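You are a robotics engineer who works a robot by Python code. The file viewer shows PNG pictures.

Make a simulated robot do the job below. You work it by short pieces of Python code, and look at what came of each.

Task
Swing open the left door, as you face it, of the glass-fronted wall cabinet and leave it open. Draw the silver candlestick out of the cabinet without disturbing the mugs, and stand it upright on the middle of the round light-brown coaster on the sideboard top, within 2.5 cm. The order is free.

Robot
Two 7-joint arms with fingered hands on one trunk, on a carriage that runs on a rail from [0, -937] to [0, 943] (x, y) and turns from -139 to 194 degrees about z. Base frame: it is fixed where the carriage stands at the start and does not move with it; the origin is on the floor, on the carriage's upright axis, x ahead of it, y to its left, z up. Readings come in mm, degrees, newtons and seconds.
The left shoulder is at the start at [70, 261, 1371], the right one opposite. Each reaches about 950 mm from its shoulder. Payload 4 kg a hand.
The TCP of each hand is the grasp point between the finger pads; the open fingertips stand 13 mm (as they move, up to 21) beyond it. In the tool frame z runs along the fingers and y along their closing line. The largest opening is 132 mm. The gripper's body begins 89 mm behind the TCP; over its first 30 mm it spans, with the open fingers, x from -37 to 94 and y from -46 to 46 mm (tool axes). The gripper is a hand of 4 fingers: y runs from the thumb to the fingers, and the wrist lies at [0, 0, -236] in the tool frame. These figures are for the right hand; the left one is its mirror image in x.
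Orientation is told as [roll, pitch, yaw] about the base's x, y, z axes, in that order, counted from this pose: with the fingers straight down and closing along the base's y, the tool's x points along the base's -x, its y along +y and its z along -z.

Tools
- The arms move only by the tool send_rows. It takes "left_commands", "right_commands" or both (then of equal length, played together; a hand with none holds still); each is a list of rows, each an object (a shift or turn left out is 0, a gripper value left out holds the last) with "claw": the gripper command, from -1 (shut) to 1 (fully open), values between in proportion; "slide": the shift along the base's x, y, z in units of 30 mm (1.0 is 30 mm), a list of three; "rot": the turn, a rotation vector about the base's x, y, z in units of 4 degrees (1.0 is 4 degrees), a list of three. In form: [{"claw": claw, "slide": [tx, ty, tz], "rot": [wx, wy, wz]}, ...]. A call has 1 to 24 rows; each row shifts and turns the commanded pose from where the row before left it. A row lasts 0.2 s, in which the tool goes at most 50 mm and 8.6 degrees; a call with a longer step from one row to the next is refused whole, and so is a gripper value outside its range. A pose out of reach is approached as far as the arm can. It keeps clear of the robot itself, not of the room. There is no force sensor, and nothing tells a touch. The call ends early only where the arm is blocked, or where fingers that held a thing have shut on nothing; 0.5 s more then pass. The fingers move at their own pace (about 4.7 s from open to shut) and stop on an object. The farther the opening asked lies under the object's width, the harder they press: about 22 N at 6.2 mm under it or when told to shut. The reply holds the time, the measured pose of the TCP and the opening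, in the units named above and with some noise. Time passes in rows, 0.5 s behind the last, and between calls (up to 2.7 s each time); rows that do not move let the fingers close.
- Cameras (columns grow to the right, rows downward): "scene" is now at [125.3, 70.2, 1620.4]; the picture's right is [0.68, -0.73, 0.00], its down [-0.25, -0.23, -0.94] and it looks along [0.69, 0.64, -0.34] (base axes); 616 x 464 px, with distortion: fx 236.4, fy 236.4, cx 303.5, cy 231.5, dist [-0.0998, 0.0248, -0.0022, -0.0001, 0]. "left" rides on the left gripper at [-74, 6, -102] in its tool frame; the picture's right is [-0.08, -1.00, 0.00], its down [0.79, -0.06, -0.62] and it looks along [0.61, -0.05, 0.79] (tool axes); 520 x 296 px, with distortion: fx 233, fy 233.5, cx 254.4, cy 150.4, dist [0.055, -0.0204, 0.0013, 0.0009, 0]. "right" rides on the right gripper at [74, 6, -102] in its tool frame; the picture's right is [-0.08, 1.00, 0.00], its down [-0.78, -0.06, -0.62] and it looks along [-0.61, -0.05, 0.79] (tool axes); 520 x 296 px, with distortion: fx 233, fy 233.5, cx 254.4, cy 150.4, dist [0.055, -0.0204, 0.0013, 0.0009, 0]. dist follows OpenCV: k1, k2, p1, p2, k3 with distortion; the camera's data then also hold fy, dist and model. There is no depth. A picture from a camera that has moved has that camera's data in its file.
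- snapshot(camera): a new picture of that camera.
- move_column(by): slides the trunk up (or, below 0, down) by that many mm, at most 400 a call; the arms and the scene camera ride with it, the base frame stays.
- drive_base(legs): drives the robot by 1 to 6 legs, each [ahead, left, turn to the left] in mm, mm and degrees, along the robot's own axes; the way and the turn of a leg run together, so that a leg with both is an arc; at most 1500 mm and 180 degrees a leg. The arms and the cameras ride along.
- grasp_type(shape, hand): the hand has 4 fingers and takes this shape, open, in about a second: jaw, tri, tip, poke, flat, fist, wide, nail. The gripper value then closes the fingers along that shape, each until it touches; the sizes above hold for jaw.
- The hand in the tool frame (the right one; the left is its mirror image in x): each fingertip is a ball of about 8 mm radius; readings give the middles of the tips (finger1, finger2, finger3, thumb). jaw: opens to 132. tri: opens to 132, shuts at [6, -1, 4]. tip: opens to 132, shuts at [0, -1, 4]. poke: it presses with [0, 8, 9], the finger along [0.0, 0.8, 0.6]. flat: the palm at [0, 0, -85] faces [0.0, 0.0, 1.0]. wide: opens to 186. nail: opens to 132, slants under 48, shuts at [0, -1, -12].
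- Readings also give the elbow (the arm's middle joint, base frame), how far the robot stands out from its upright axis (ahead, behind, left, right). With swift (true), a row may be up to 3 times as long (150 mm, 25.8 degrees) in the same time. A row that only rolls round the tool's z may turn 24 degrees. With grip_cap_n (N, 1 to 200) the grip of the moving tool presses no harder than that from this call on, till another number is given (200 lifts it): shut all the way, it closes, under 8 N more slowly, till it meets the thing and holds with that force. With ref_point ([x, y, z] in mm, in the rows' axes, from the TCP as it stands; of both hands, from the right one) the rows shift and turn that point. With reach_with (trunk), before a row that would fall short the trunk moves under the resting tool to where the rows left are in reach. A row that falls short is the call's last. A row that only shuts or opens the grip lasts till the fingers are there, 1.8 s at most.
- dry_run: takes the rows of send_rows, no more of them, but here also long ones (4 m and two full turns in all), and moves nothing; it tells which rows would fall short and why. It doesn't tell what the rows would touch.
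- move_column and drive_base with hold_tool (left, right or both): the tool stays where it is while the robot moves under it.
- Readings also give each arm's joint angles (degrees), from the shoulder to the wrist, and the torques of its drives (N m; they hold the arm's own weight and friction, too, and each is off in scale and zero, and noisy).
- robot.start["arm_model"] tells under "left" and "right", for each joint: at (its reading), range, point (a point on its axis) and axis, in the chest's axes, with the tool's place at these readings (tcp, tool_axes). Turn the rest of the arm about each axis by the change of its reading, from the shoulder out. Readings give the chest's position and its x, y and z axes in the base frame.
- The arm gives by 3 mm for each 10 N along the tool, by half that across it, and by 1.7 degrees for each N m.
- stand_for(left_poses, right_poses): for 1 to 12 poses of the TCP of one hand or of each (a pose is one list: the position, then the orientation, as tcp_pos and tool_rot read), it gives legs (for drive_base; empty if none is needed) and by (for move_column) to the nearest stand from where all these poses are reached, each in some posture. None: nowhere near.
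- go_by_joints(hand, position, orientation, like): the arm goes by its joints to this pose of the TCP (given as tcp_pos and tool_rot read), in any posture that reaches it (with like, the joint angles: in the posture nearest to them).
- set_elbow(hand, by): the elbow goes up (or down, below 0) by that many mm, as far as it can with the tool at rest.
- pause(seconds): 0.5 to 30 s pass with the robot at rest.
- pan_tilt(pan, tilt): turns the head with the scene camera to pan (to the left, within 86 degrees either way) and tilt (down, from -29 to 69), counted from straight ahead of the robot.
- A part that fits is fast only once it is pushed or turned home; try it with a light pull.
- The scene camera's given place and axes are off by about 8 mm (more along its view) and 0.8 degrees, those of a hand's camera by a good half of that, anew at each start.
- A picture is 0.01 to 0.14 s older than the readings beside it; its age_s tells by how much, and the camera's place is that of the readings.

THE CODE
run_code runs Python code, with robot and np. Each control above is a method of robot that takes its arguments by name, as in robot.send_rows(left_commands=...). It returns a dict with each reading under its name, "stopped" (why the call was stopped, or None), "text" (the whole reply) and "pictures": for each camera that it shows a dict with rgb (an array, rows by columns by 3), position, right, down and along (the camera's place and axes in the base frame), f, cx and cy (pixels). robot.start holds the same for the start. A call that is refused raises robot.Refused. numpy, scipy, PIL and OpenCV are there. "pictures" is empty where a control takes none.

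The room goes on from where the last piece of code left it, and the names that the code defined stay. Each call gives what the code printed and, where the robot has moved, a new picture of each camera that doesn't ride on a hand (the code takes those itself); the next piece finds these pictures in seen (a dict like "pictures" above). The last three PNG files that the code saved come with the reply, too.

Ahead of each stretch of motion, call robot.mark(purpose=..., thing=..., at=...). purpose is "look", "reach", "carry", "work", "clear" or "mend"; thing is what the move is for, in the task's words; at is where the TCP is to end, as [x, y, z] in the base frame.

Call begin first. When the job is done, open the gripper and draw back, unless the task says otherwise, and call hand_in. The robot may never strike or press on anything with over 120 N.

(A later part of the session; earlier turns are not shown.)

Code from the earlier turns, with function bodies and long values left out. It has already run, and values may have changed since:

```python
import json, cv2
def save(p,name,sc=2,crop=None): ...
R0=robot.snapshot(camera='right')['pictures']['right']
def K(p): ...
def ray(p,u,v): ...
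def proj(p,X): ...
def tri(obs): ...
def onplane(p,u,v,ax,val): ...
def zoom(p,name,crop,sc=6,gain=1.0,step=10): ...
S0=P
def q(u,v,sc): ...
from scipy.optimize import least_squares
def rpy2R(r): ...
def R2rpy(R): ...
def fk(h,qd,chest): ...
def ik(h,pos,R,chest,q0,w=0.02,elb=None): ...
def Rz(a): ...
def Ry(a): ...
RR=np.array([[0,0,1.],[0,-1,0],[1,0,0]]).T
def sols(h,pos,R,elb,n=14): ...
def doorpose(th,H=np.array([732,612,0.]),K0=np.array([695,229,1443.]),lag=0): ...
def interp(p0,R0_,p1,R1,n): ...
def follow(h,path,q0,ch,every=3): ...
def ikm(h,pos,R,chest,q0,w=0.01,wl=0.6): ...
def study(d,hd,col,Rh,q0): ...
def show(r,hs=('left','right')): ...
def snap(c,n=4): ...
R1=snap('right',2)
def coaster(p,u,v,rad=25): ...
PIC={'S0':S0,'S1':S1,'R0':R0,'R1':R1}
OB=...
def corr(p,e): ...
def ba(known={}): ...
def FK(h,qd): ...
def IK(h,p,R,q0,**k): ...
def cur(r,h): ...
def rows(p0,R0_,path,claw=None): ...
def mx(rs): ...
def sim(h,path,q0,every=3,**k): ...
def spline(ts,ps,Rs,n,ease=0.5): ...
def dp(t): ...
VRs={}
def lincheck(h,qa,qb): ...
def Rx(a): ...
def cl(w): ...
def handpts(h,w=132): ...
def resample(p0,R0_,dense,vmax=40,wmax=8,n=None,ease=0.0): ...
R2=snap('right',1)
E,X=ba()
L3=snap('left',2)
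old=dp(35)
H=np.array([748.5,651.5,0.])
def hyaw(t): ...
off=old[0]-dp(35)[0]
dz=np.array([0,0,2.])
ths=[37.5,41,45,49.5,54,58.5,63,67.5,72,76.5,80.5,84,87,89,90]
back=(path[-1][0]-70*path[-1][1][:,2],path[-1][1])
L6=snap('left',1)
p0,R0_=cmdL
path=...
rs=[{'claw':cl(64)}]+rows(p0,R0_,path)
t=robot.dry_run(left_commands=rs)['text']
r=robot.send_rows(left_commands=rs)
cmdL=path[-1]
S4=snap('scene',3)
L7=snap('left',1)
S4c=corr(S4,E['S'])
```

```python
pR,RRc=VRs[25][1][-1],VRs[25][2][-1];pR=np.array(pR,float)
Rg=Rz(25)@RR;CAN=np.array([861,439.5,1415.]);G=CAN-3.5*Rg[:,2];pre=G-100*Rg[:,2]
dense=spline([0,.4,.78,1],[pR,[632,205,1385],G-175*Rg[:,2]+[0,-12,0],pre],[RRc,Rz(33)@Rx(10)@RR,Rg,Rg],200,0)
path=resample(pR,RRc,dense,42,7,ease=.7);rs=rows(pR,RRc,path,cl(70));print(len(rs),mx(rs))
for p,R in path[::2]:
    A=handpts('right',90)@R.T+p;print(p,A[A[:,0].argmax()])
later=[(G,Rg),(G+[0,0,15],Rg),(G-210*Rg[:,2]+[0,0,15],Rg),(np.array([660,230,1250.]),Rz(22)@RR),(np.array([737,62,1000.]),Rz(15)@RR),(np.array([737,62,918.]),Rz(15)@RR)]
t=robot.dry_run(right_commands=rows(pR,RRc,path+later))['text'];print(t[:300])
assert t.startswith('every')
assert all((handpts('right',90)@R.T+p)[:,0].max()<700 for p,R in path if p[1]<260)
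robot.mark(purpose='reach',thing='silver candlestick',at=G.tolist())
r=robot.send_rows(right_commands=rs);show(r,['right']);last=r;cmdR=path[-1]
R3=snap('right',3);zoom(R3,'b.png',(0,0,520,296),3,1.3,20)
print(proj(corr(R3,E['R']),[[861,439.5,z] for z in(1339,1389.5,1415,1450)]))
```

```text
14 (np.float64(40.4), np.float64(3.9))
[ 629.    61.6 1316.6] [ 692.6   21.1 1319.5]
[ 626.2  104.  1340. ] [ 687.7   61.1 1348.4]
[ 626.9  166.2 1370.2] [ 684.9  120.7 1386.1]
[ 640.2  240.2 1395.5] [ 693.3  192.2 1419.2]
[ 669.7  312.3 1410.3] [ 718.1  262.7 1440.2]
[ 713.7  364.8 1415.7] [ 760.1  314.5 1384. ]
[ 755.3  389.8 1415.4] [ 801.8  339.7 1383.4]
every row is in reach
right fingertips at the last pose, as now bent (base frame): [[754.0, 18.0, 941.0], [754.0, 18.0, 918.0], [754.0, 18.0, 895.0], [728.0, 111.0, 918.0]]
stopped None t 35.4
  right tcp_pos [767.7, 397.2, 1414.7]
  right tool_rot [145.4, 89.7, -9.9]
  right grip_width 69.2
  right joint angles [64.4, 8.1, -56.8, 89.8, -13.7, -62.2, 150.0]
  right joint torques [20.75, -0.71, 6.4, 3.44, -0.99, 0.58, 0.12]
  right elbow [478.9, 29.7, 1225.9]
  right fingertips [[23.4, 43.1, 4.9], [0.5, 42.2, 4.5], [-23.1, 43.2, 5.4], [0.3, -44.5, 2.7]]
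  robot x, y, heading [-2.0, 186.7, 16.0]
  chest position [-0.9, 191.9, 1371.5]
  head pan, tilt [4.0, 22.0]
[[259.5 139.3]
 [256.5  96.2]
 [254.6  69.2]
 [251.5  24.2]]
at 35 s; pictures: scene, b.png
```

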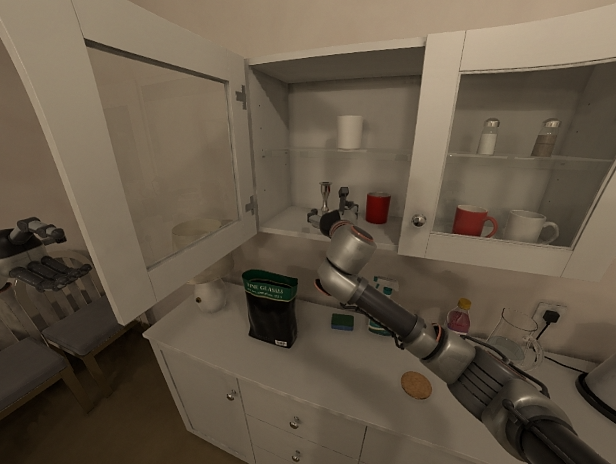

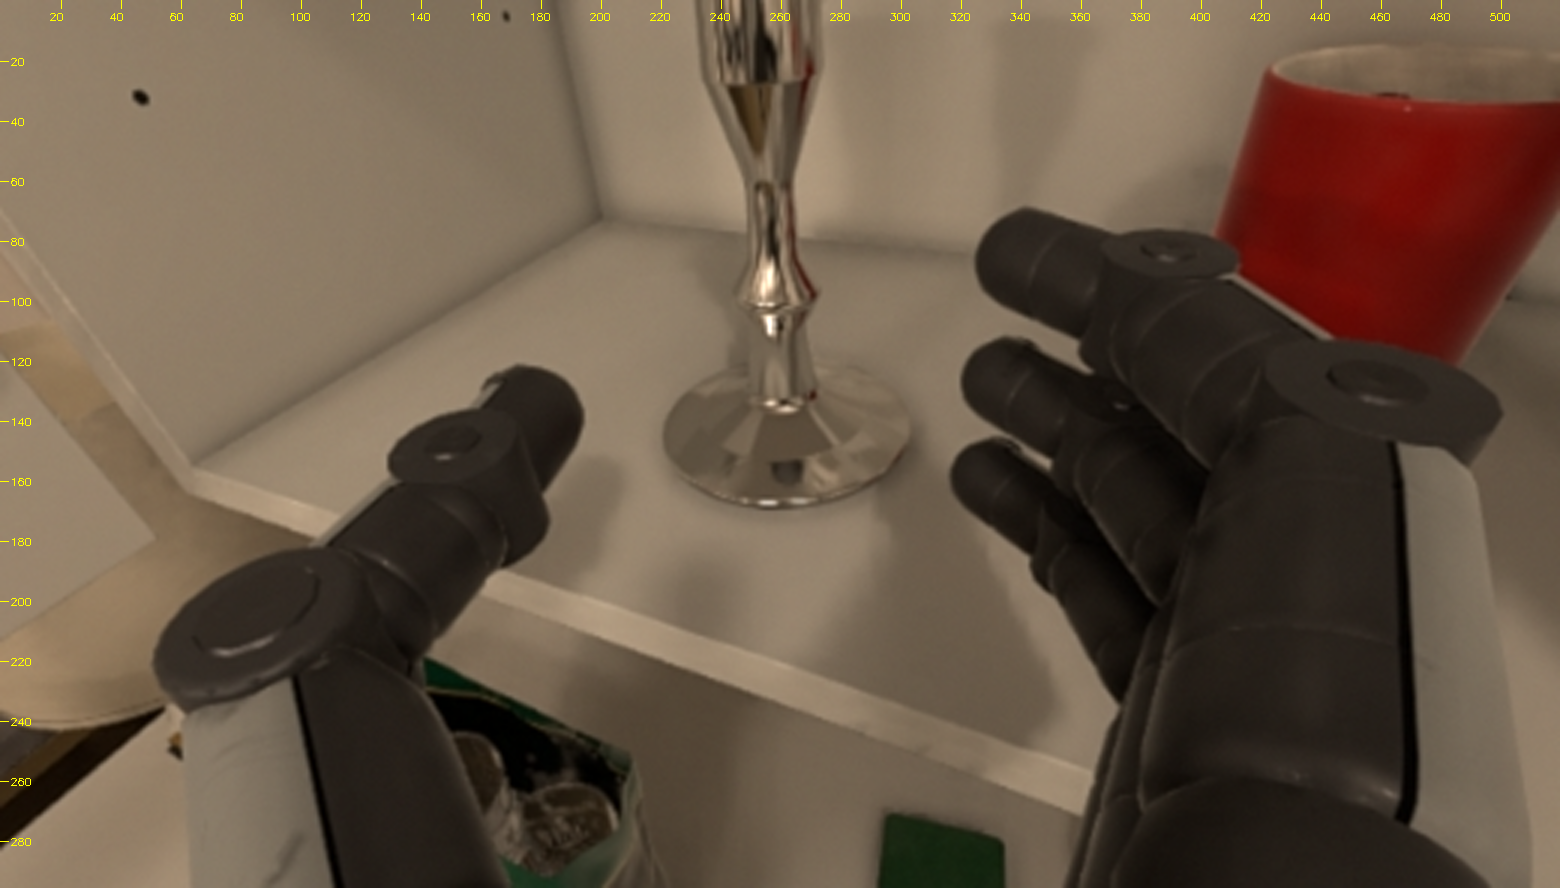

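```python
PIC.update(R3=R3,S4=S4,L3=L3)
OB['lknob'].update(L3=q(786,427,3))
OB['cbulge'].update(R3=q(777,295,3),S4=(324.5,208.7))
OB['ctop'].update(S4=(325.3,182.3))
OB['flc']={'R3':q(192,468,3),'S4':(258.7,226.2)}
OB['bkc']={'R3':q(603,219,3),'S4':(291,205),'R1':(316,266)}
OB['hole']={'R3':q(141,97,3),'S4':(264.3,189.6)}
E,X=ba()
R3c=corr(R3,E['R'])
rim=[q(*a,3) for a in((663,432),(672,462),(700,488),(740,504),(775,509),(820,503),(865,486),(900,458),(911,428))]
for z in(1335,1338,1341):
    Pp=np.array([onplane(R3c,*a,2,z)[:2] for a in rim])
    s=least_squares(lambda x:np.linalg.norm(Pp-x[:2],axis=1)-x[2],[860,440,43]);print(z,s.x)
for a in((770,182),(772,235),(777,295),(762,72)): print(onplane(R3c,*q(*a,3),0,X['cbulge'][0]))
```

```text
cost 29.42768811104371 91
[-2.16, 2.78, -5.88, -0.34, -0.52, 0.16, -0.82, 2.25, 0.52, -0.21, 0.22, 0.03, -1.29, 1.63, 6.29, -0.18, -0.23, -0.39]
coaster [736.   60.8 843.9] [2.8 1.3 4.7]
seamB [ 747.8  202.9 1322.3] [0.9 0.7 0.9]
rstB [ 748.1  131.7 1322.2] [1.  0.8 0.9]
rgl [ 750.2  131.1 1390.1] [2.5 0.9 1.7]
rknob [ 724.7  165.8 1430.2] [1.1 0.8 0.9]
lknob [ 724.7  240.1 1430. ] [1.1 0.8 0.9]
LBL [ 746.3  650.4 1322.4] [1.5 1.6 1. ]
lstB [ 746.7  580.6 1322.3] [1.8 1.5 1. ]
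lgl [ 747.4  580.3 1392. ] [4.1 2.9 2.6]
ctop [ 864.3  439.9 1475.7] [5.1 1.8 1.9]
cbulge [ 864.   439.4 1386.8] [4.3 1.8 2.4]
seamT [ 748.1  203.5 1814.7] [1.2 0.9 1.3]
corner [ 562.4 1147.1  844.5] [ 3.9 10.7  9.5]
cap [ 933.9  -67.6 1084.7] [2.4 1.5 2.1]
lfoot [ 745.8  240.  1428.8] [1.4 1.1 1.2]
RBR [ 747.6 -244.4 1322.8] [2.3 2.5 1.6]
flc [ 768.9  637.3 1334.2] [1.6 2.7 1.9]
bkc [1031.3  636.6 1335.3] [5.9 4.1 2.8]
hole [ 818.5  635.7 1448. ] [2.2 3.1 1.1]
1335 [864.4 439.3  45. ]
1338 [860.7 437.5  44.1]
1341 [857.  435.7  43.2]
[ 864.   439.  1421.7]
[ 864.   439.5 1406. ]
[ 864.   439.1 1386.4]
[ 864.   439.3 1449.6]
at 35 s; pictures: none, as the robot has not moved
```

```python
CAN=np.array([863.2,438.8,1413.8]);G=CAN-3.5*Rg[:,2]+0.8*Rg[:,1]
path=resample(*cmdR,[(G,Rg)],n=7,ease=.8);rs=rows(*cmdR,path,cl(54));print(mx(rs))
robot.mark(purpose='reach',thing='silver candlestick',at=G.tolist())
r=robot.send_rows(right_commands=rs);show(r,['right']);last=r;cmdR=path[-1]
R4=snap('right',2);zoom(R4,'b.png',(0,0,520,296),3,1.5,20)
R4c=corr(R4,E['R'])
print(proj(R4c,[[863.2,438.8,z] for z in(1336,1387,1406,1421.7,1450)]))
p,R=cur(last,'right');print('tips',proj(R4c,np.array(last['right_fingertips'])@R.T+p))
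```

```text
(np.float64(20.2), np.float64(0.0))
stopped None t 37.1
  right tcp_pos [860.3, 437.7, 1413.1]
  right tool_rot [165.7, 89.8, 11.2]
  right grip_width 53.9
  right joint angles [70.5, -1.0, -53.0, 60.7, -15.3, -43.1, 150.8]
  right joint torques [23.33, -1.03, 4.7, 4.2, -0.91, 0.43, 0.09]
  right elbow [478.8, 89.6, 1265.4]
  right fingertips [[22.6, 35.3, 5.2], [-0.5, 35.1, 5.4], [-22.8, 35.2, 4.7], [-0.3, -37.3, 2.8]]
  robot x, y, heading [-2.0, 186.7, 16.0]
  chest position [0.4, 191.0, 1370.8]
  head pan, tilt [4.0, 22.0]
[[263.7 219.6]
 [259.4 169.2]
 [257.3 144.4]
 [255.3 120.4]
 [250.6  65.5]]
tips [[325.4  87.9]
 [320.  128. ]
 [316.8 159.7]
 [188.5 139.3]]
at 37 s; pictures: scene, b.png
```

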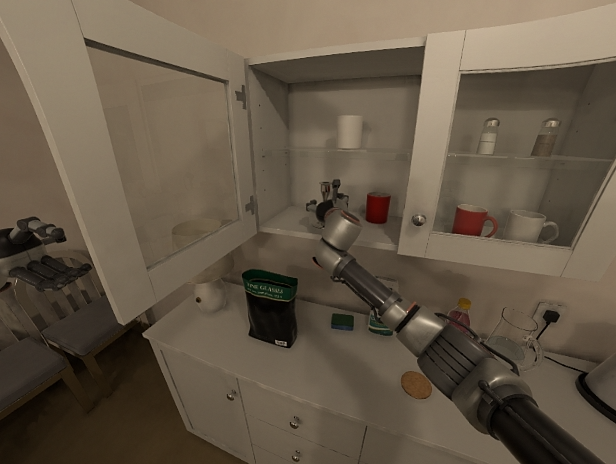

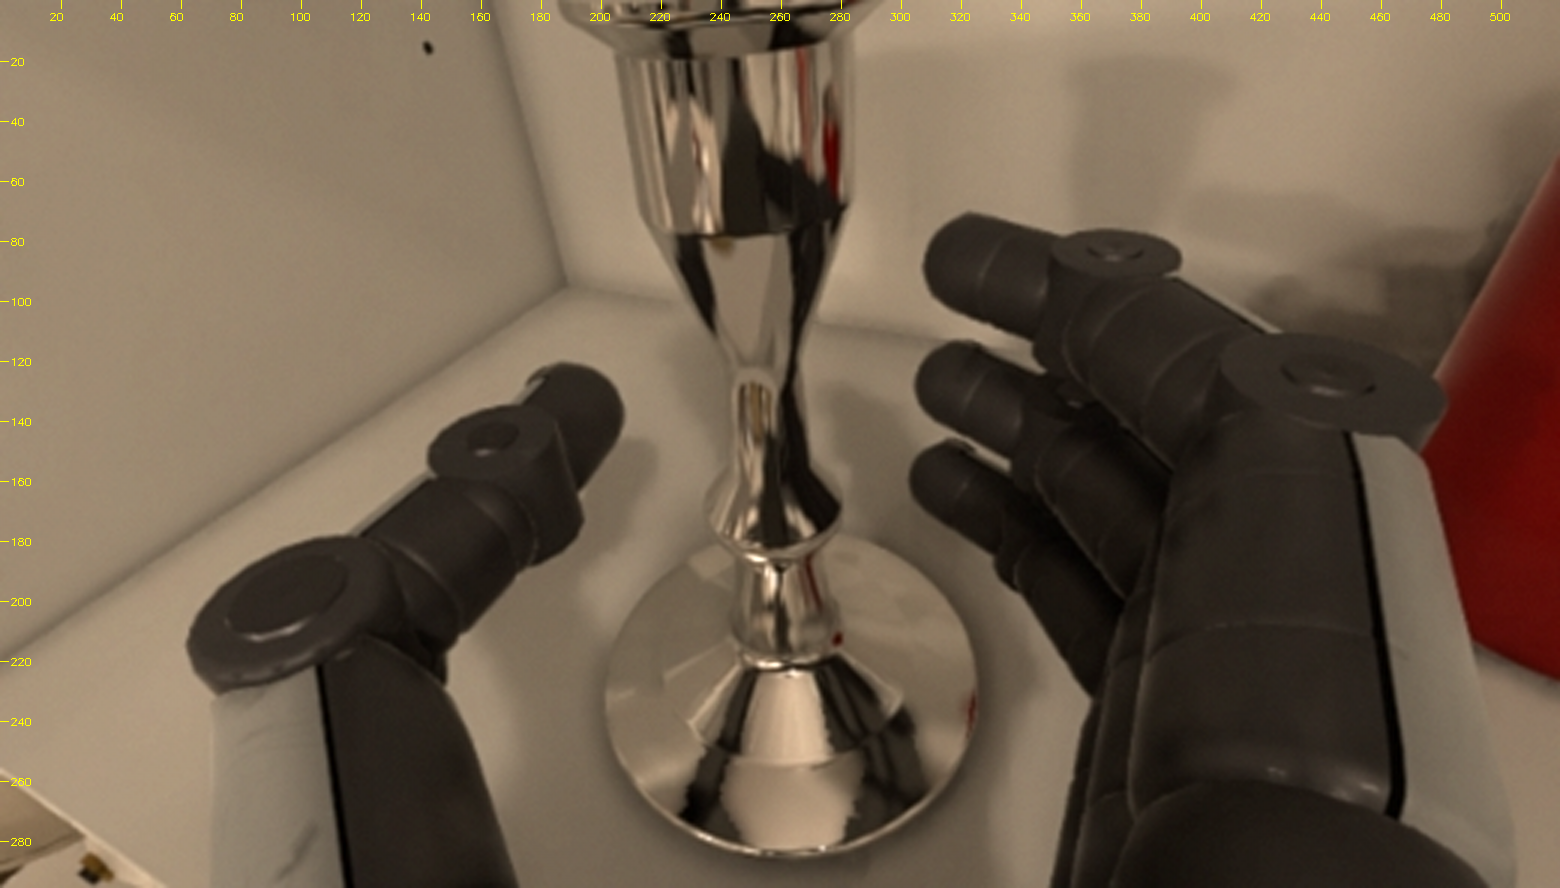

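```python
r=robot.send_rows(right_commands=[{'claw':-1},{'claw':-1}],grip_cap_n=15);show(r,['right']);last=r
R5=snap('right',2);zoom(R5,'b.png',(0,0,520,296),3,1.5,20)
```

```text
stopped None t 39.4
  right tcp_pos [860.7, 437.4, 1412.8]
  right tool_rot [165.4, 89.9, 10.5]
  right grip_width 24.0
  right joint angles [70.5, -1.0, -53.0, 60.6, -15.4, -43.1, 150.9]
  right joint torques [23.41, -1.52, 4.47, 4.48, -0.94, 0.58, 0.11]
  right elbow [478.8, 89.6, 1265.4]
  right fingertips [[23.3, 18.0, 5.0], [0.2, 17.6, 5.4], [-22.9, 18.3, 5.1], [0.5, -21.4, 2.8]]
  robot x, y, heading [-2.0, 186.7, 16.0]
  chest position [0.6, 191.0, 1370.8]
  head pan, tilt [4.0, 22.0]
at 39 s; pictures: scene, b.png
```

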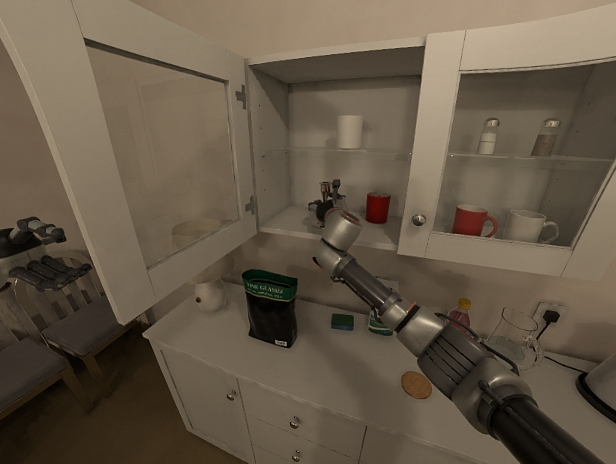

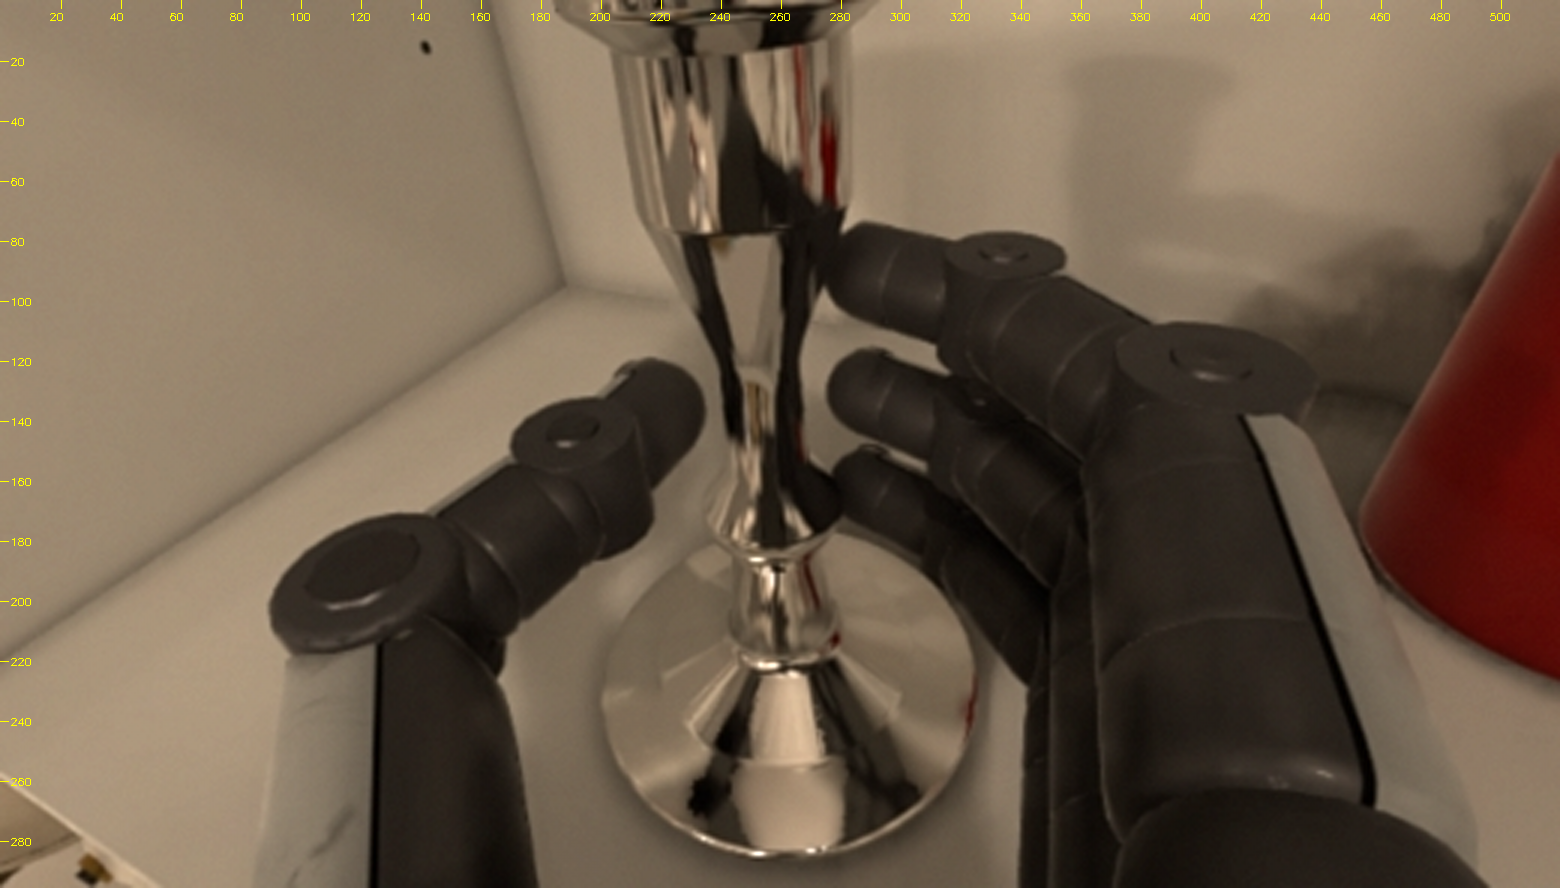

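```python
r=robot.pause(seconds=0.5);show(r,['right']);last=r
R5=snap('right',2);zoom(R5,'b.png',(0,0,520,296),3,1.5,20)
```

```text
stopped None t 39.9
  right tcp_pos [860.7, 437.4, 1412.7]
  right tool_rot [163.4, 89.7, 8.5]
  right grip_width 23.7
  right joint angles [70.5, -1.0, -53.0, 60.6, -15.5, -43.2, 150.9]
  right joint torques [23.81, -2.21, 4.57, 4.07, -0.81, 0.51, 0.09]
  right elbow [478.8, 89.6, 1265.4]
  right fingertips [[23.3, 18.0, 5.0], [0.2, 17.6, 5.4], [-22.9, 18.3, 5.1], [0.5, -21.4, 2.8]]
  robot x, y, heading [-2.0, 186.7, 16.0]
  chest position [0.5, 191.0, 1370.8]
  head pan, tilt [4.0, 22.0]
at 40 s; pictures: scene, b.png
```

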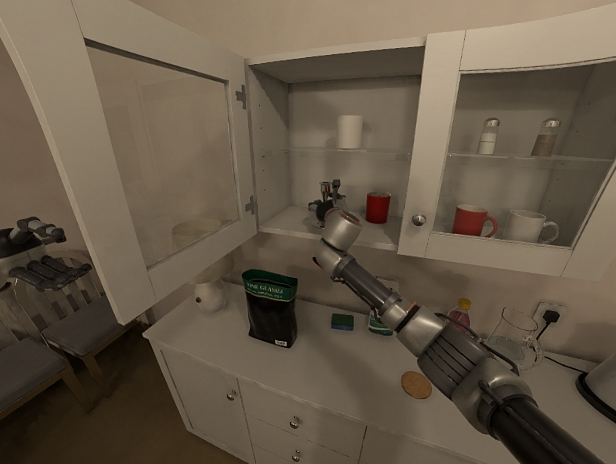

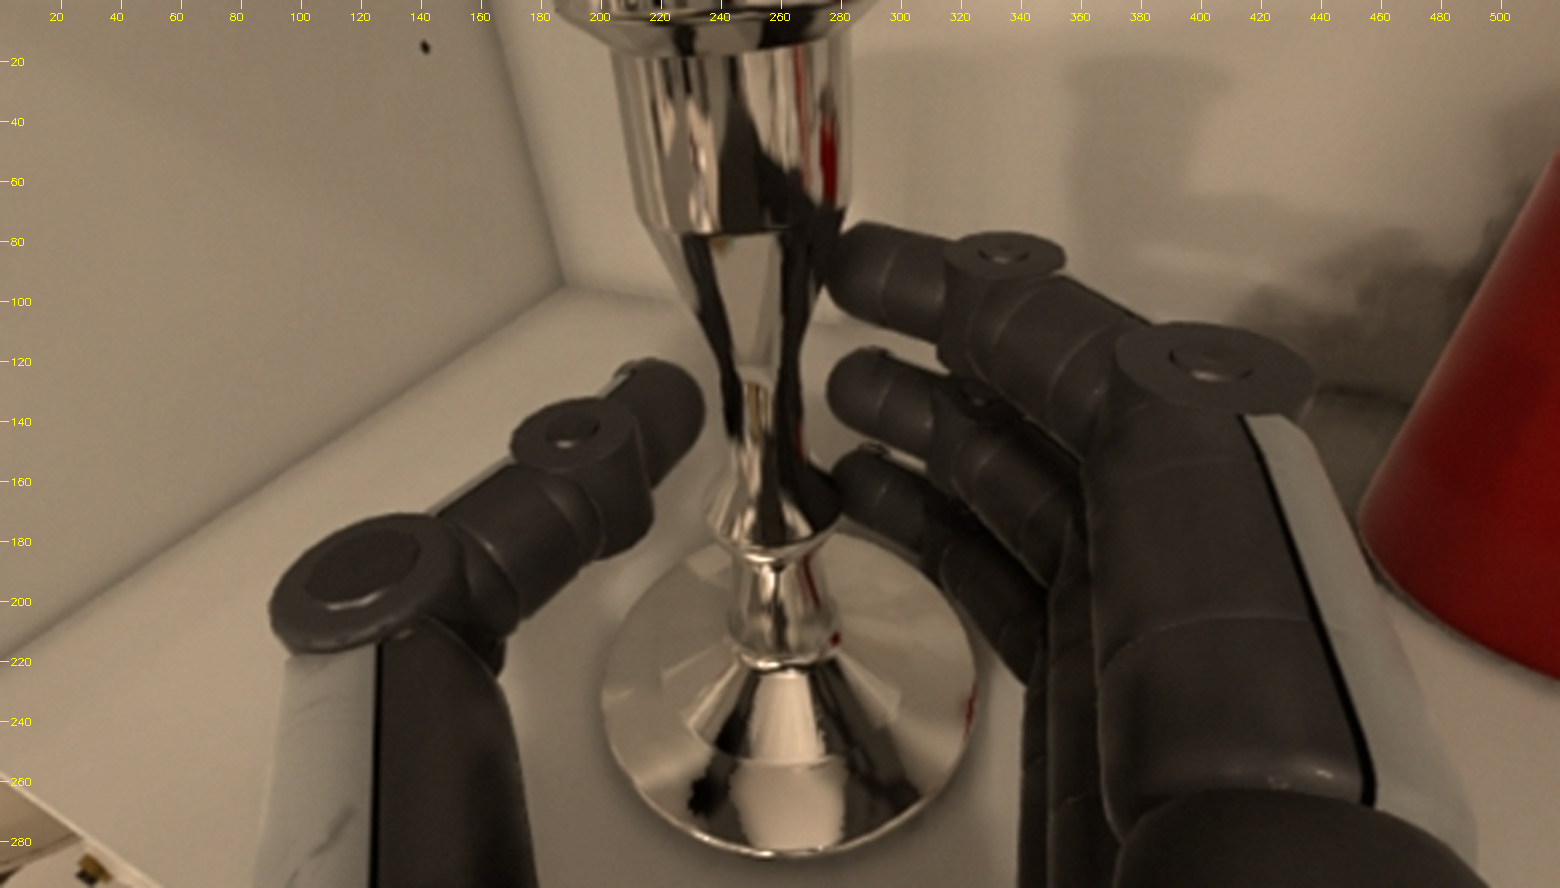

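```python
path=[(G+np.array([0,0,z])-b*Rg[:,2],Rg) for z,b in((3,0),(9,0),(14,2),(17,6))]
robot.mark(purpose='carry',thing='silver candlestick',at=[733,60,921])
r=robot.send_rows(right_commands=rows(*cmdR,path));show(r,['right']);last=r;cmdR=path[-1]
R6=snap('right',2);zoom(R6,'b.png',(0,0,520,296),3,1.5,20)
```

```text
stopped None t 41.8
  right tcp_pos [853.7, 432.9, 1431.4]
  right tool_rot [155.0, 90.0, 0.0]
  right grip_width 23.6
  right joint angles [71.2, -0.7, -52.3, 63.2, -13.2, -45.6, 148.4]
  right joint torques [26.8, -1.28, 5.96, 5.35, -1.58, 1.08, 0.08]
  right elbow [477.0, 89.7, 1266.7]
  right fingertips [[23.3, 18.0, 5.0], [0.2, 17.6, 5.4], [-22.9, 18.3, 5.1], [0.5, -21.4, 2.8]]
  robot x, y, heading [-1.9, 186.7, 16.0]
  chest position [0.7, 191.7, 1371.4]
  head pan, tilt [4.0, 22.0]
at 42 s; pictures: scene, b.png
```

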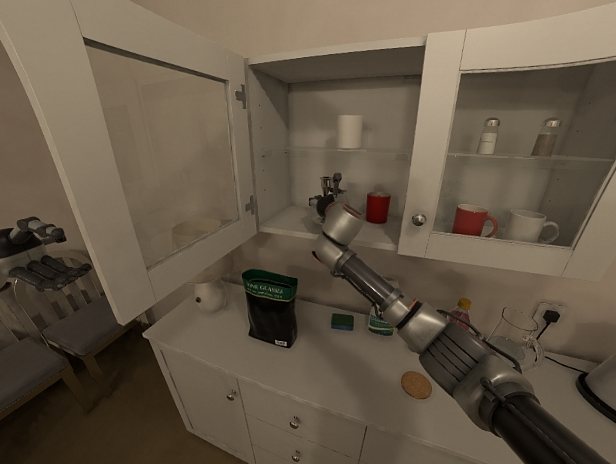

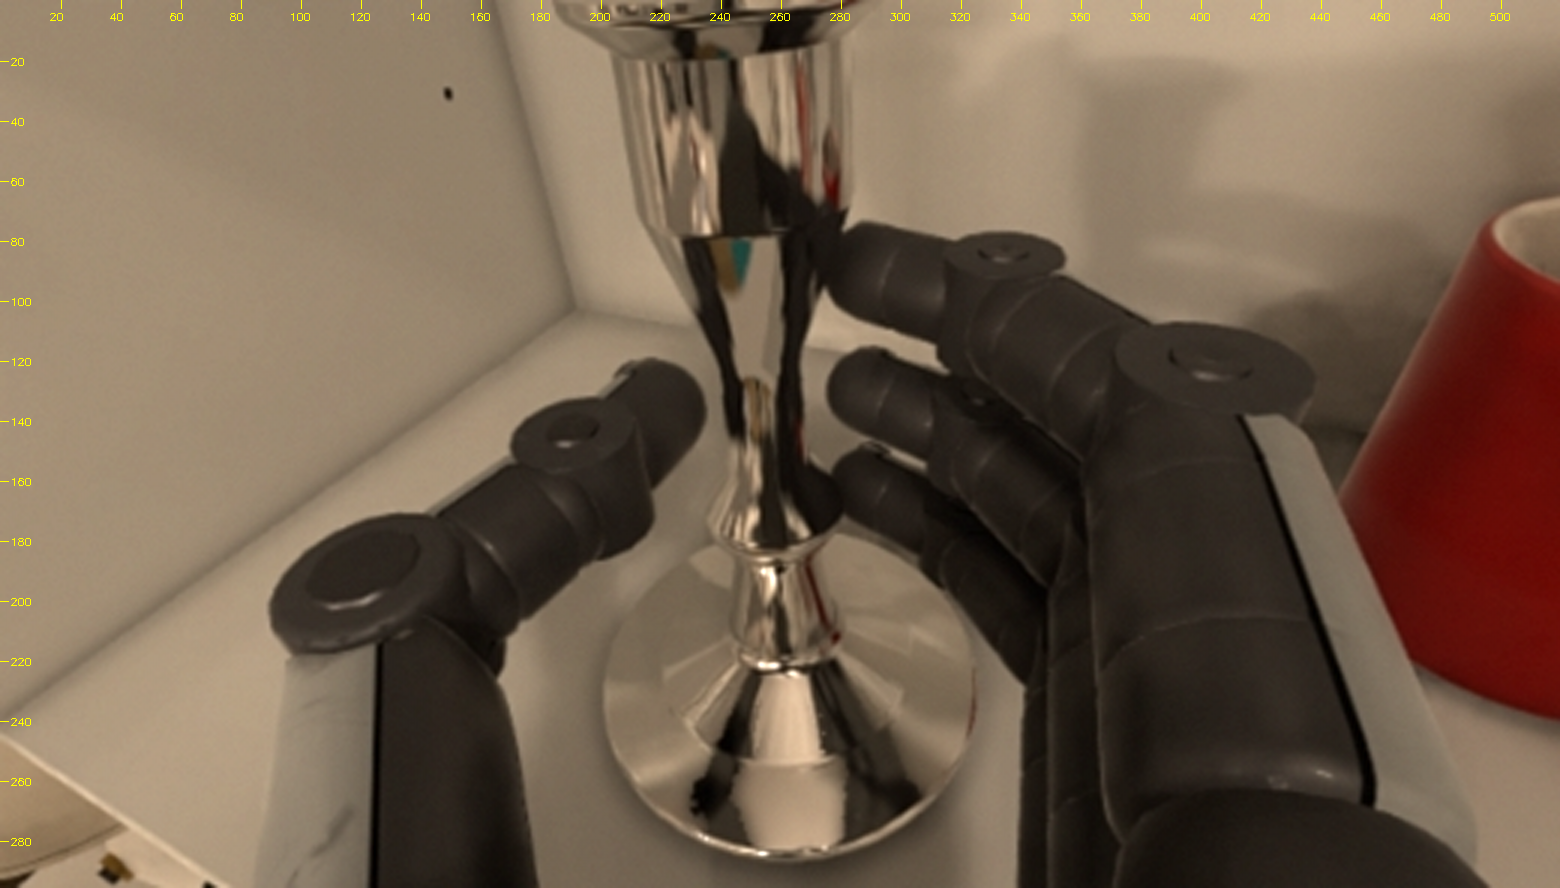

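```python
CO=np.array([736.,60.8,844.]);offs=np.array([860.7,437.4,1412.8])-np.array([863.2,438.8,1336.])
F=CO+offs;hov=F+[-32,6,55]
p0=cmdR[0];zt=Rg[:,2]
W=[p0,p0-80*zt+[0,0,2],p0-160*zt+[0,0,0],[668,322,1400],[655,250,1280],[668,140,1110],hov]
ts=np.concatenate([[0],np.cumsum(np.linalg.norm(np.diff(np.array(W,float),axis=0),axis=1))]);ts/=ts[-1]
dense=spline(ts,W,[Rg]*len(W),300,0)
path=resample(*cmdR,dense,n=24,ease=.8);rs=rows(*cmdR,path);print(mx(rs))
print(np.array([p for p,R in path]).T)
t=robot.dry_run(right_commands=rs)['text'];print(t[:200])
t2=robot.dry_run(right_commands=rows(*cmdR,path[1::2]+[(F-[0,0,10],Rg)]))['text'];print(t2[:200])
for p,R in path:
    if p[2]<1425 and p[2]>1240: assert p[0]+50<748
    if p[2]>1340: assert p[1]>250
assert t.startswith('every') and t2.startswith('every')
robot.mark(purpose='carry',thing='silver candlestick',at=F.tolist())
r=robot.send_rows(right_commands=rs);show(r,['right']);last=r;cmdR=path[-1]
R7=snap('right',3);zoom(R7,'b.png',(0,0,520,296),3,1.5,20)
S5=snap('scene',3);zoom(S5,'a.png',(360,310,500,440),7,1.6,10)
```

```text
(np.float64(42.7), np.float64(0.0))
[[ 846.8  833.6  815.8  793.7  767.4  737.9  707.8  682.3  664.1  655.   653.2  654.7  656.5  658.1  660.   663.   667.2  672.7  678.9  685.2  690.9  695.7
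   699.3  701.5]
 [ 430.   423.6  415.   405.   394.3  382.   364.9  341.2  315.4  292.3  272.2  252.8  231.7  209.1  186.1  163.7  143.2  125.1  109.4   96.1   84.9   76.
    69.5   65.4]
 [1430.9 1431.1 1431.5 1432.2 1433.7 1434.4 1430.2 1416.5 1392.8 1360.2 1323.2 1285.3 1248.3 1212.7 1178.7 1146.1 1115.  1085.5 1058.4 1034.1 1013.2  996.2
   983.6  975.8]]
every row is in reach
right fingertips at the last pose, as now bent (base frame): [[713.0, 52.0, 998.0], [713.0, 52.0, 975.0], [713.0, 52.0, 952.0], [695.0, 86.0, 975.0]]
every row is in reach
right fingertips at the last pose, as now bent (base frame): [[745.0, 46.0, 933.0], [745.0, 46.0, 910.0], [745.0, 46.0, 887.0], [727.0, 80.0, 910.0]]
stopped None t 47.6
  right tcp_pos [699.5, 65.8, 974.0]
  right tool_rot [168.0, 89.9, 12.9]
  right grip_width 22.2
  right joint angles [-4.2, 7.4, -1.6, 87.2, -39.1, 10.6, 135.9]
  right joint torques [10.8, 3.35, 1.18, 9.38, -0.48, 1.49, 0.08]
  right elbow [155.8, -82.5, 1000.7]
  right fingertips [[23.3, 18.0, 5.0], [0.2, 17.6, 5.4], [-22.9, 18.3, 5.1], [0.4, -21.3, 4.2]]
  robot x, y, heading [-2.0, 186.7, 16.0]
  chest position [0.6, 191.3, 1371.8]
  head pan, tilt [4.0, 22.0]
at 48 s; pictures: scene, b.png, a.png
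```

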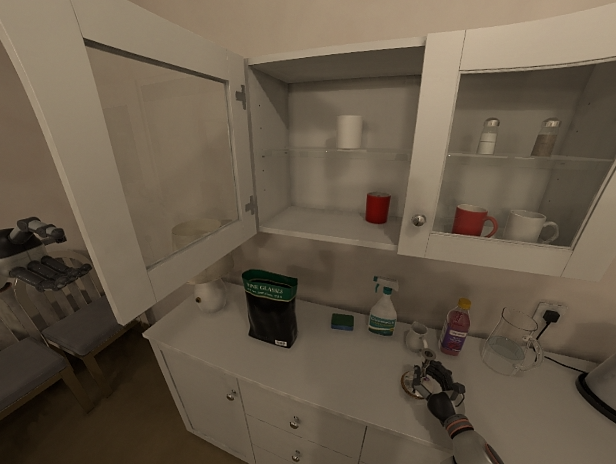

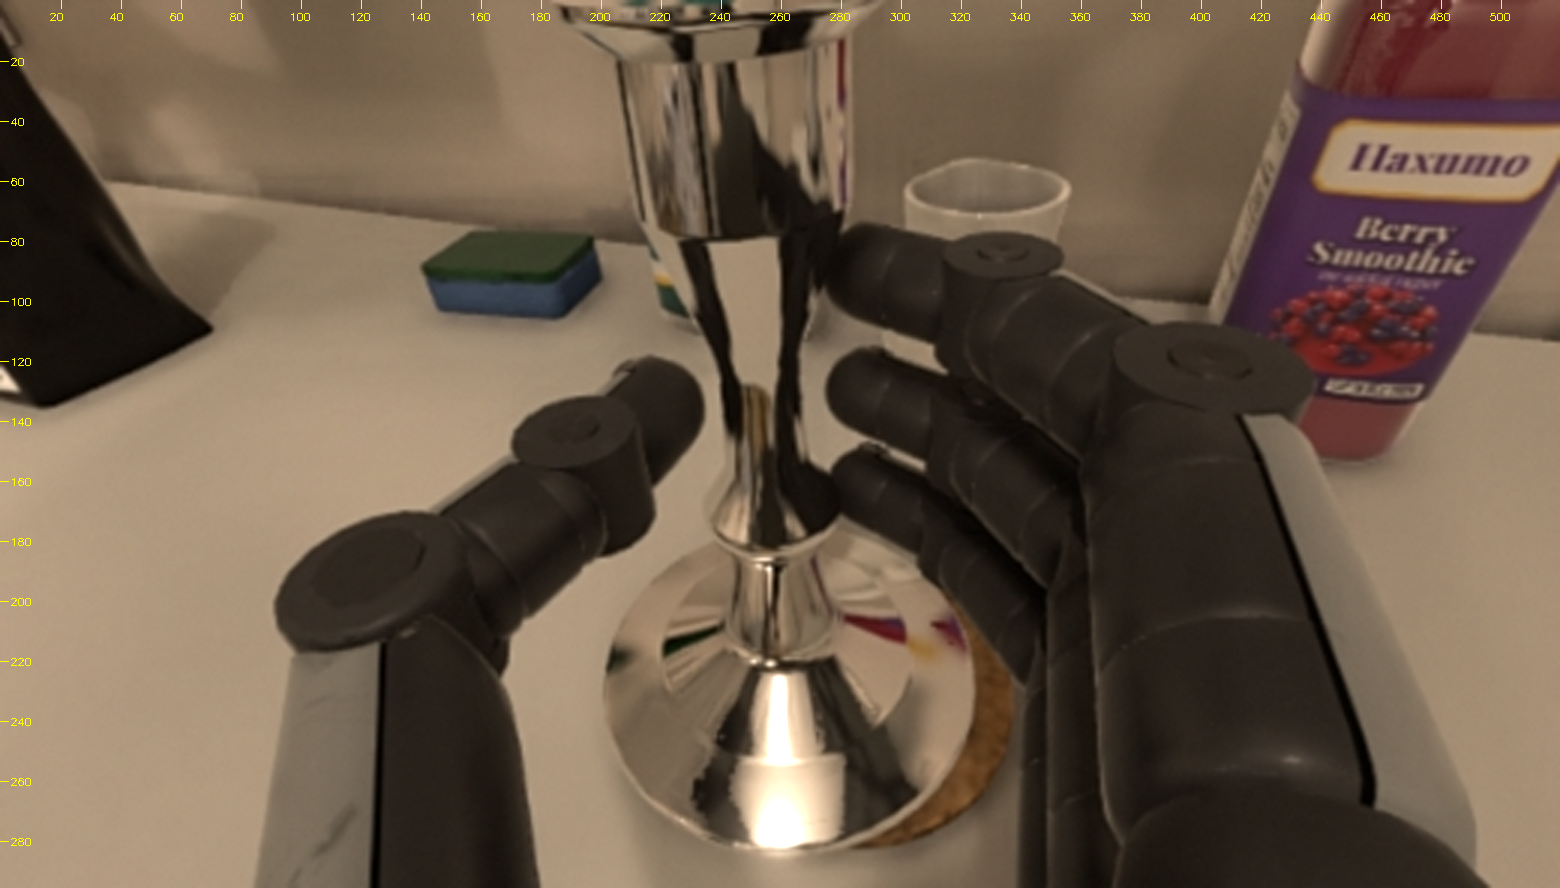

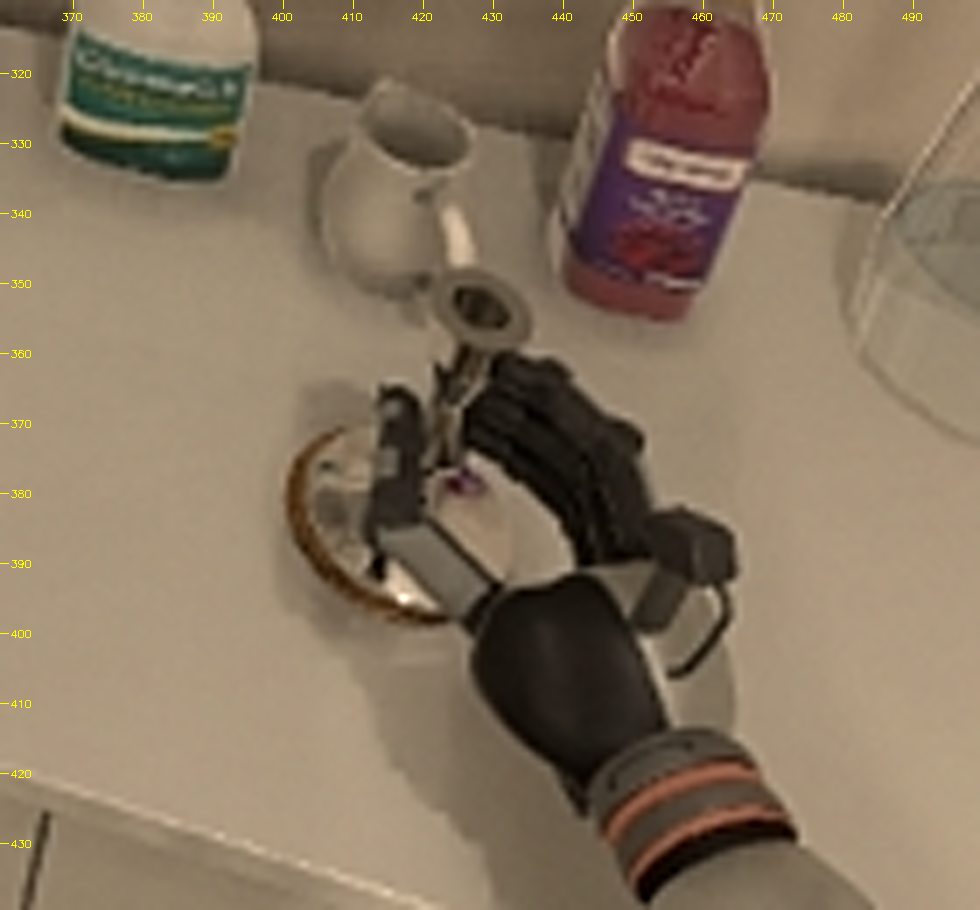

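```python
def rimpts(p,u,v,rad=25):
    im=cv2.resize(p['rgb'][v-rad:v+rad,u-rad:u+rad].astype(np.float32),None,fx=4,fy=4,interpolation=cv2.INTER_CUBIC)
    s=im[...,2];th=(np.median(s[:8])+s[90:110,90:110].mean())/2
    n,lab=cv2.connectedComponents((s<th).astype(np.uint8));c=cv2.findContours((lab==lab[100,100]).astype(np.uint8),cv2.RETR_EXTERNAL,cv2.CHAIN_APPROX_NONE)[0][0][::14,0]
    return [((a+.5)/4-.5+u-rad,(b+.5)/4-.5+v-rad) for a,b in c]
R7c=corr(R7,E['R'])
ob=[(corr(R0,E['R']),rimpts(R0,274,78)),(corr(R1,E['R']),rimpts(R1,161,68)),(R7c,[q(*a,3) for a in((1012,690),(1014,718),(1008,750),(990,783),(960,810),(925,829),(890,840))])]
def f(x): return np.concatenate([[np.linalg.norm((lambda o,d:o+d*(x[2]-o[2])/d[2])(*ray(p,*a))[:2]-x[:2])-x[3] for a in pts] for p,pts in ob])
s=least_squares(f,[736,61,844,50]);print(s.x,np.abs(s.fun).max());COf=s.x
print('bag corner',tri([(R7c,*q(213,329,3)),(corr(R2,E['R']),*q(788,546,3)),(corr(S0,E['S']),*q(847,819,2.5))]))
print('bag corner',tri([(R7c,*q(45,407,3)),(corr(R2,E['R']),*q(741,610,3)),(corr(S0,E['S']),*q(817,845,2.5)),(corr(R1,E['R']),*q(871,287,3))]))
print('base in hand now vs at pick')
for pic,rim,z in((corr(R5,E['R']),((602,700),(620,770),(680,832),(780,858),(880,832),(950,765),(977,680)),1336),(R7c,((603,695),(621,765),(680,826),(780,853),(880,829),(950,760),(976,680)),1336-1412.8+974)):
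    Pp=np.array([onplane(pic,*q(*a,3),2,z)[:2] for a in rim])
    print(least_squares(lambda x:np.linalg.norm(Pp-x[:2],axis=1)-x[2],list(Pp.mean(0)+[20,0])+[43]).x)
```

```text
[737.6  62.8 845.9  51.6] 2.991682267053207
bag corner (array([825.5, 525.6, 852.5]), [1.6, 4.4, 3.5])
bag corner (array([736. , 527.6, 853.2]), [2.6, 2.8, 4.6, 2.9])
base in hand now vs at pick
[863.2 440.4  45.5]
[703.5  69.6  45.4]
at 48 s; pictures: none, as the robot has not moved
```

```python
F=np.array([733.8,59.2,926.5]);p0=cmdR[0]
dense=spline([0,.6,1],[p0,F+[-3,.5,22],F],[Rg]*3,100,0)
path=resample(*cmdR,dense,n=8,ease=.9);rs=rows(*cmdR,path);print(np.array([p for p,R in path]).T)
robot.mark(purpose='carry',thing='silver candlestick',at=F.tolist())
r=robot.send_rows(right_commands=rs);show(r,['right']);last=r;cmdR=path[-1]
R8=snap('right',3);zoom(R8,'b.png',(0,0,520,296),3,1.5,20)
S6=snap('scene',3);zoom(S6,'a.png',(360,310,500,440),7,1.6,10)
```

```text
[[704.1 710.  717.7 725.7 731.6 733.6 733.8 733.8]
 [ 64.9  63.7  62.2  60.7  59.6  59.2  59.2  59.2]
 [974.  969.8 963.8 956.1 946.6 937.  929.7 926.5]]
stopped None t 49.5
  right tcp_pos [732.8, 61.2, 930.7]
  right tool_rot [167.7, 89.5, 12.7]
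  right grip_width 22.2
  right joint angles [2.6, 4.0, 3.5, 72.3, -38.4, 20.4, 130.5]
  right joint torques [6.36, 2.9, -0.91, 3.95, -0.52, -0.2, 0.13]
  right elbow [191.9, -54.8, 999.9]
  right fingertips [[23.3, 18.0, 5.0], [0.2, 17.6, 5.4], [-22.9, 18.3, 5.1], [0.4, -21.3, 4.2]]
  robot x, y, heading [-1.9, 186.7, 16.0]
  chest position [-0.6, 191.3, 1370.6]
  head pan, tilt [4.0, 22.0]
at 50 s; pictures: scene, b.png, a.png
```

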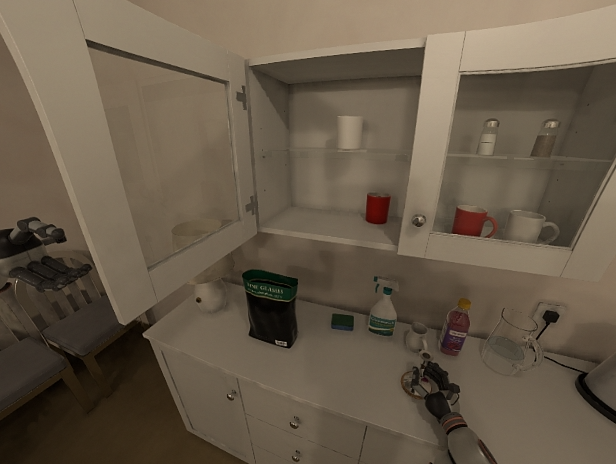

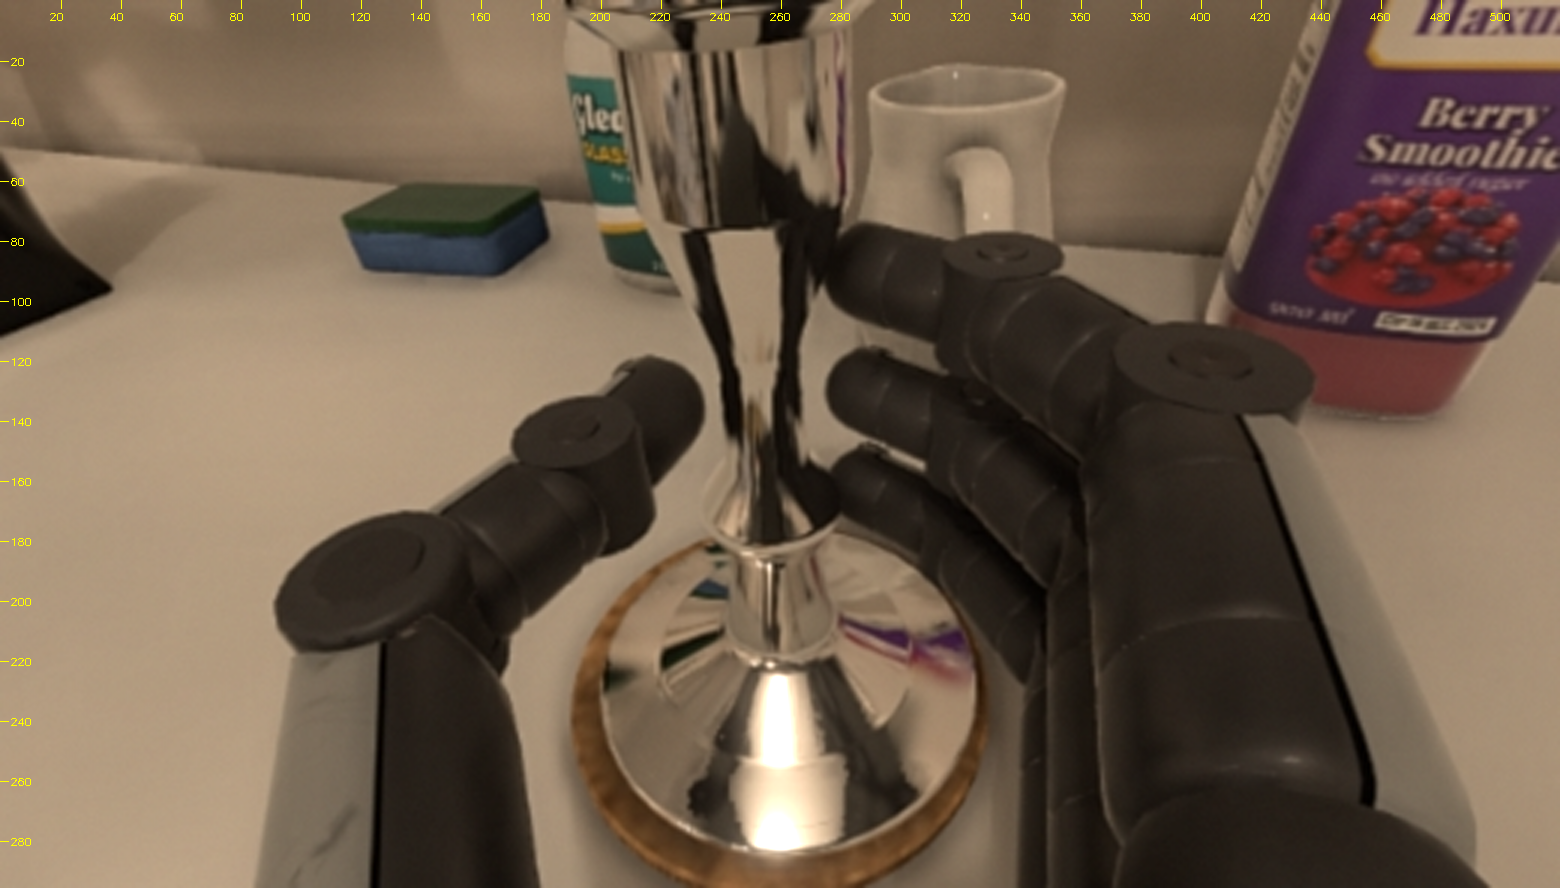

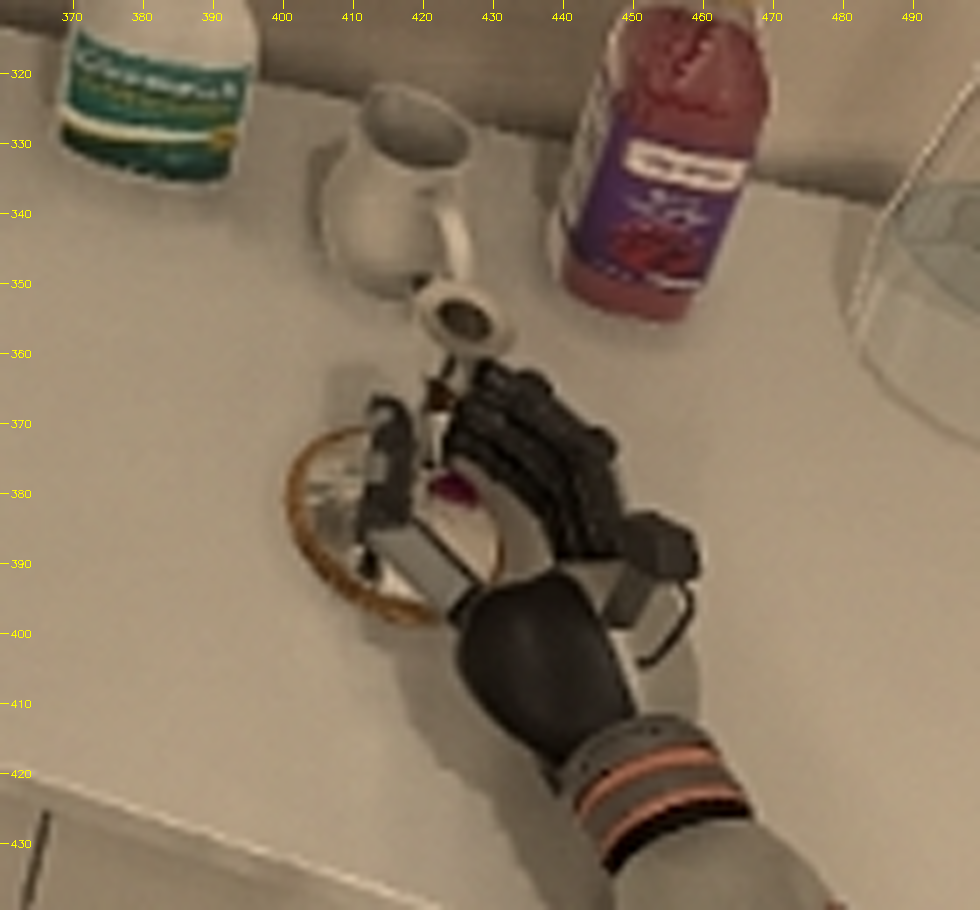

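```python
p0=cmdR[0]
dense=spline([0,.5,1],[p0,p0-70*zt+[0,0,18],p0-135*zt+[0,0,70]],[Rg]*3,100,0)
path=resample(*cmdR,dense,n=8,ease=.8);rs=[{'claw':cl(66)}]+rows(*cmdR,path,cl(100))
t=robot.dry_run(right_commands=rs)['text'];assert t.startswith('every'),t
robot.mark(purpose='clear',thing='silver candlestick',at=path[-1][0].tolist())
r=robot.send_rows(right_commands=rs);show(r);last=r;cmdR=path[-1]
R9=snap('right',3);zoom(R9,'b.png',(0,0,520,296),3,1.5,20)
S7=snap('scene',3);save(S7,'a.png',2.5)
```

```text
stopped None t 53.0
  left tcp_pos [311.2, 771.8, 1431.5]
  left tool_rot [-90.2, 0.1, 15.0]
  left grip_width 63.5
  left joint angles [65.2, 82.4, -61.7, 74.5, -3.3, 99.8, -87.1]
  left joint torques [10.22, 8.46, 9.24, 0.03, 1.19, -0.02, 0.06]
  left elbow [-31.8, 833.1, 1352.3]
  left fingertips [[-23.4, 39.9, 4.8], [-0.4, 38.2, 4.7], [22.8, 40.1, 6.3], [0.1, -42.6, 3.7]]
  right tcp_pos [610.7, 3.6, 996.8]
  right tool_rot [158.6, 90.0, 3.5]
  right grip_width 100.3
  right joint angles [-20.5, 11.3, 3.4, 102.9, -41.0, 12.0, 142.2]
  right joint torques [2.3, 4.62, 1.75, 7.1, -0.37, 0.69, 0.07]
  right elbow [65.4, -136.3, 1019.3]
  right fingertips [[22.6, 56.6, 5.9], [-0.2, 57.6, 6.3], [-22.5, 57.8, 6.6], [0.0, -59.0, 3.7]]
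  robot x, y, heading [-2.0, 186.7, 16.0]
  chest position [-0.6, 190.5, 1370.9]
  head pan, tilt [4.0, 22.0]
at 53 s; pictures: scene, b.png, a.png
```

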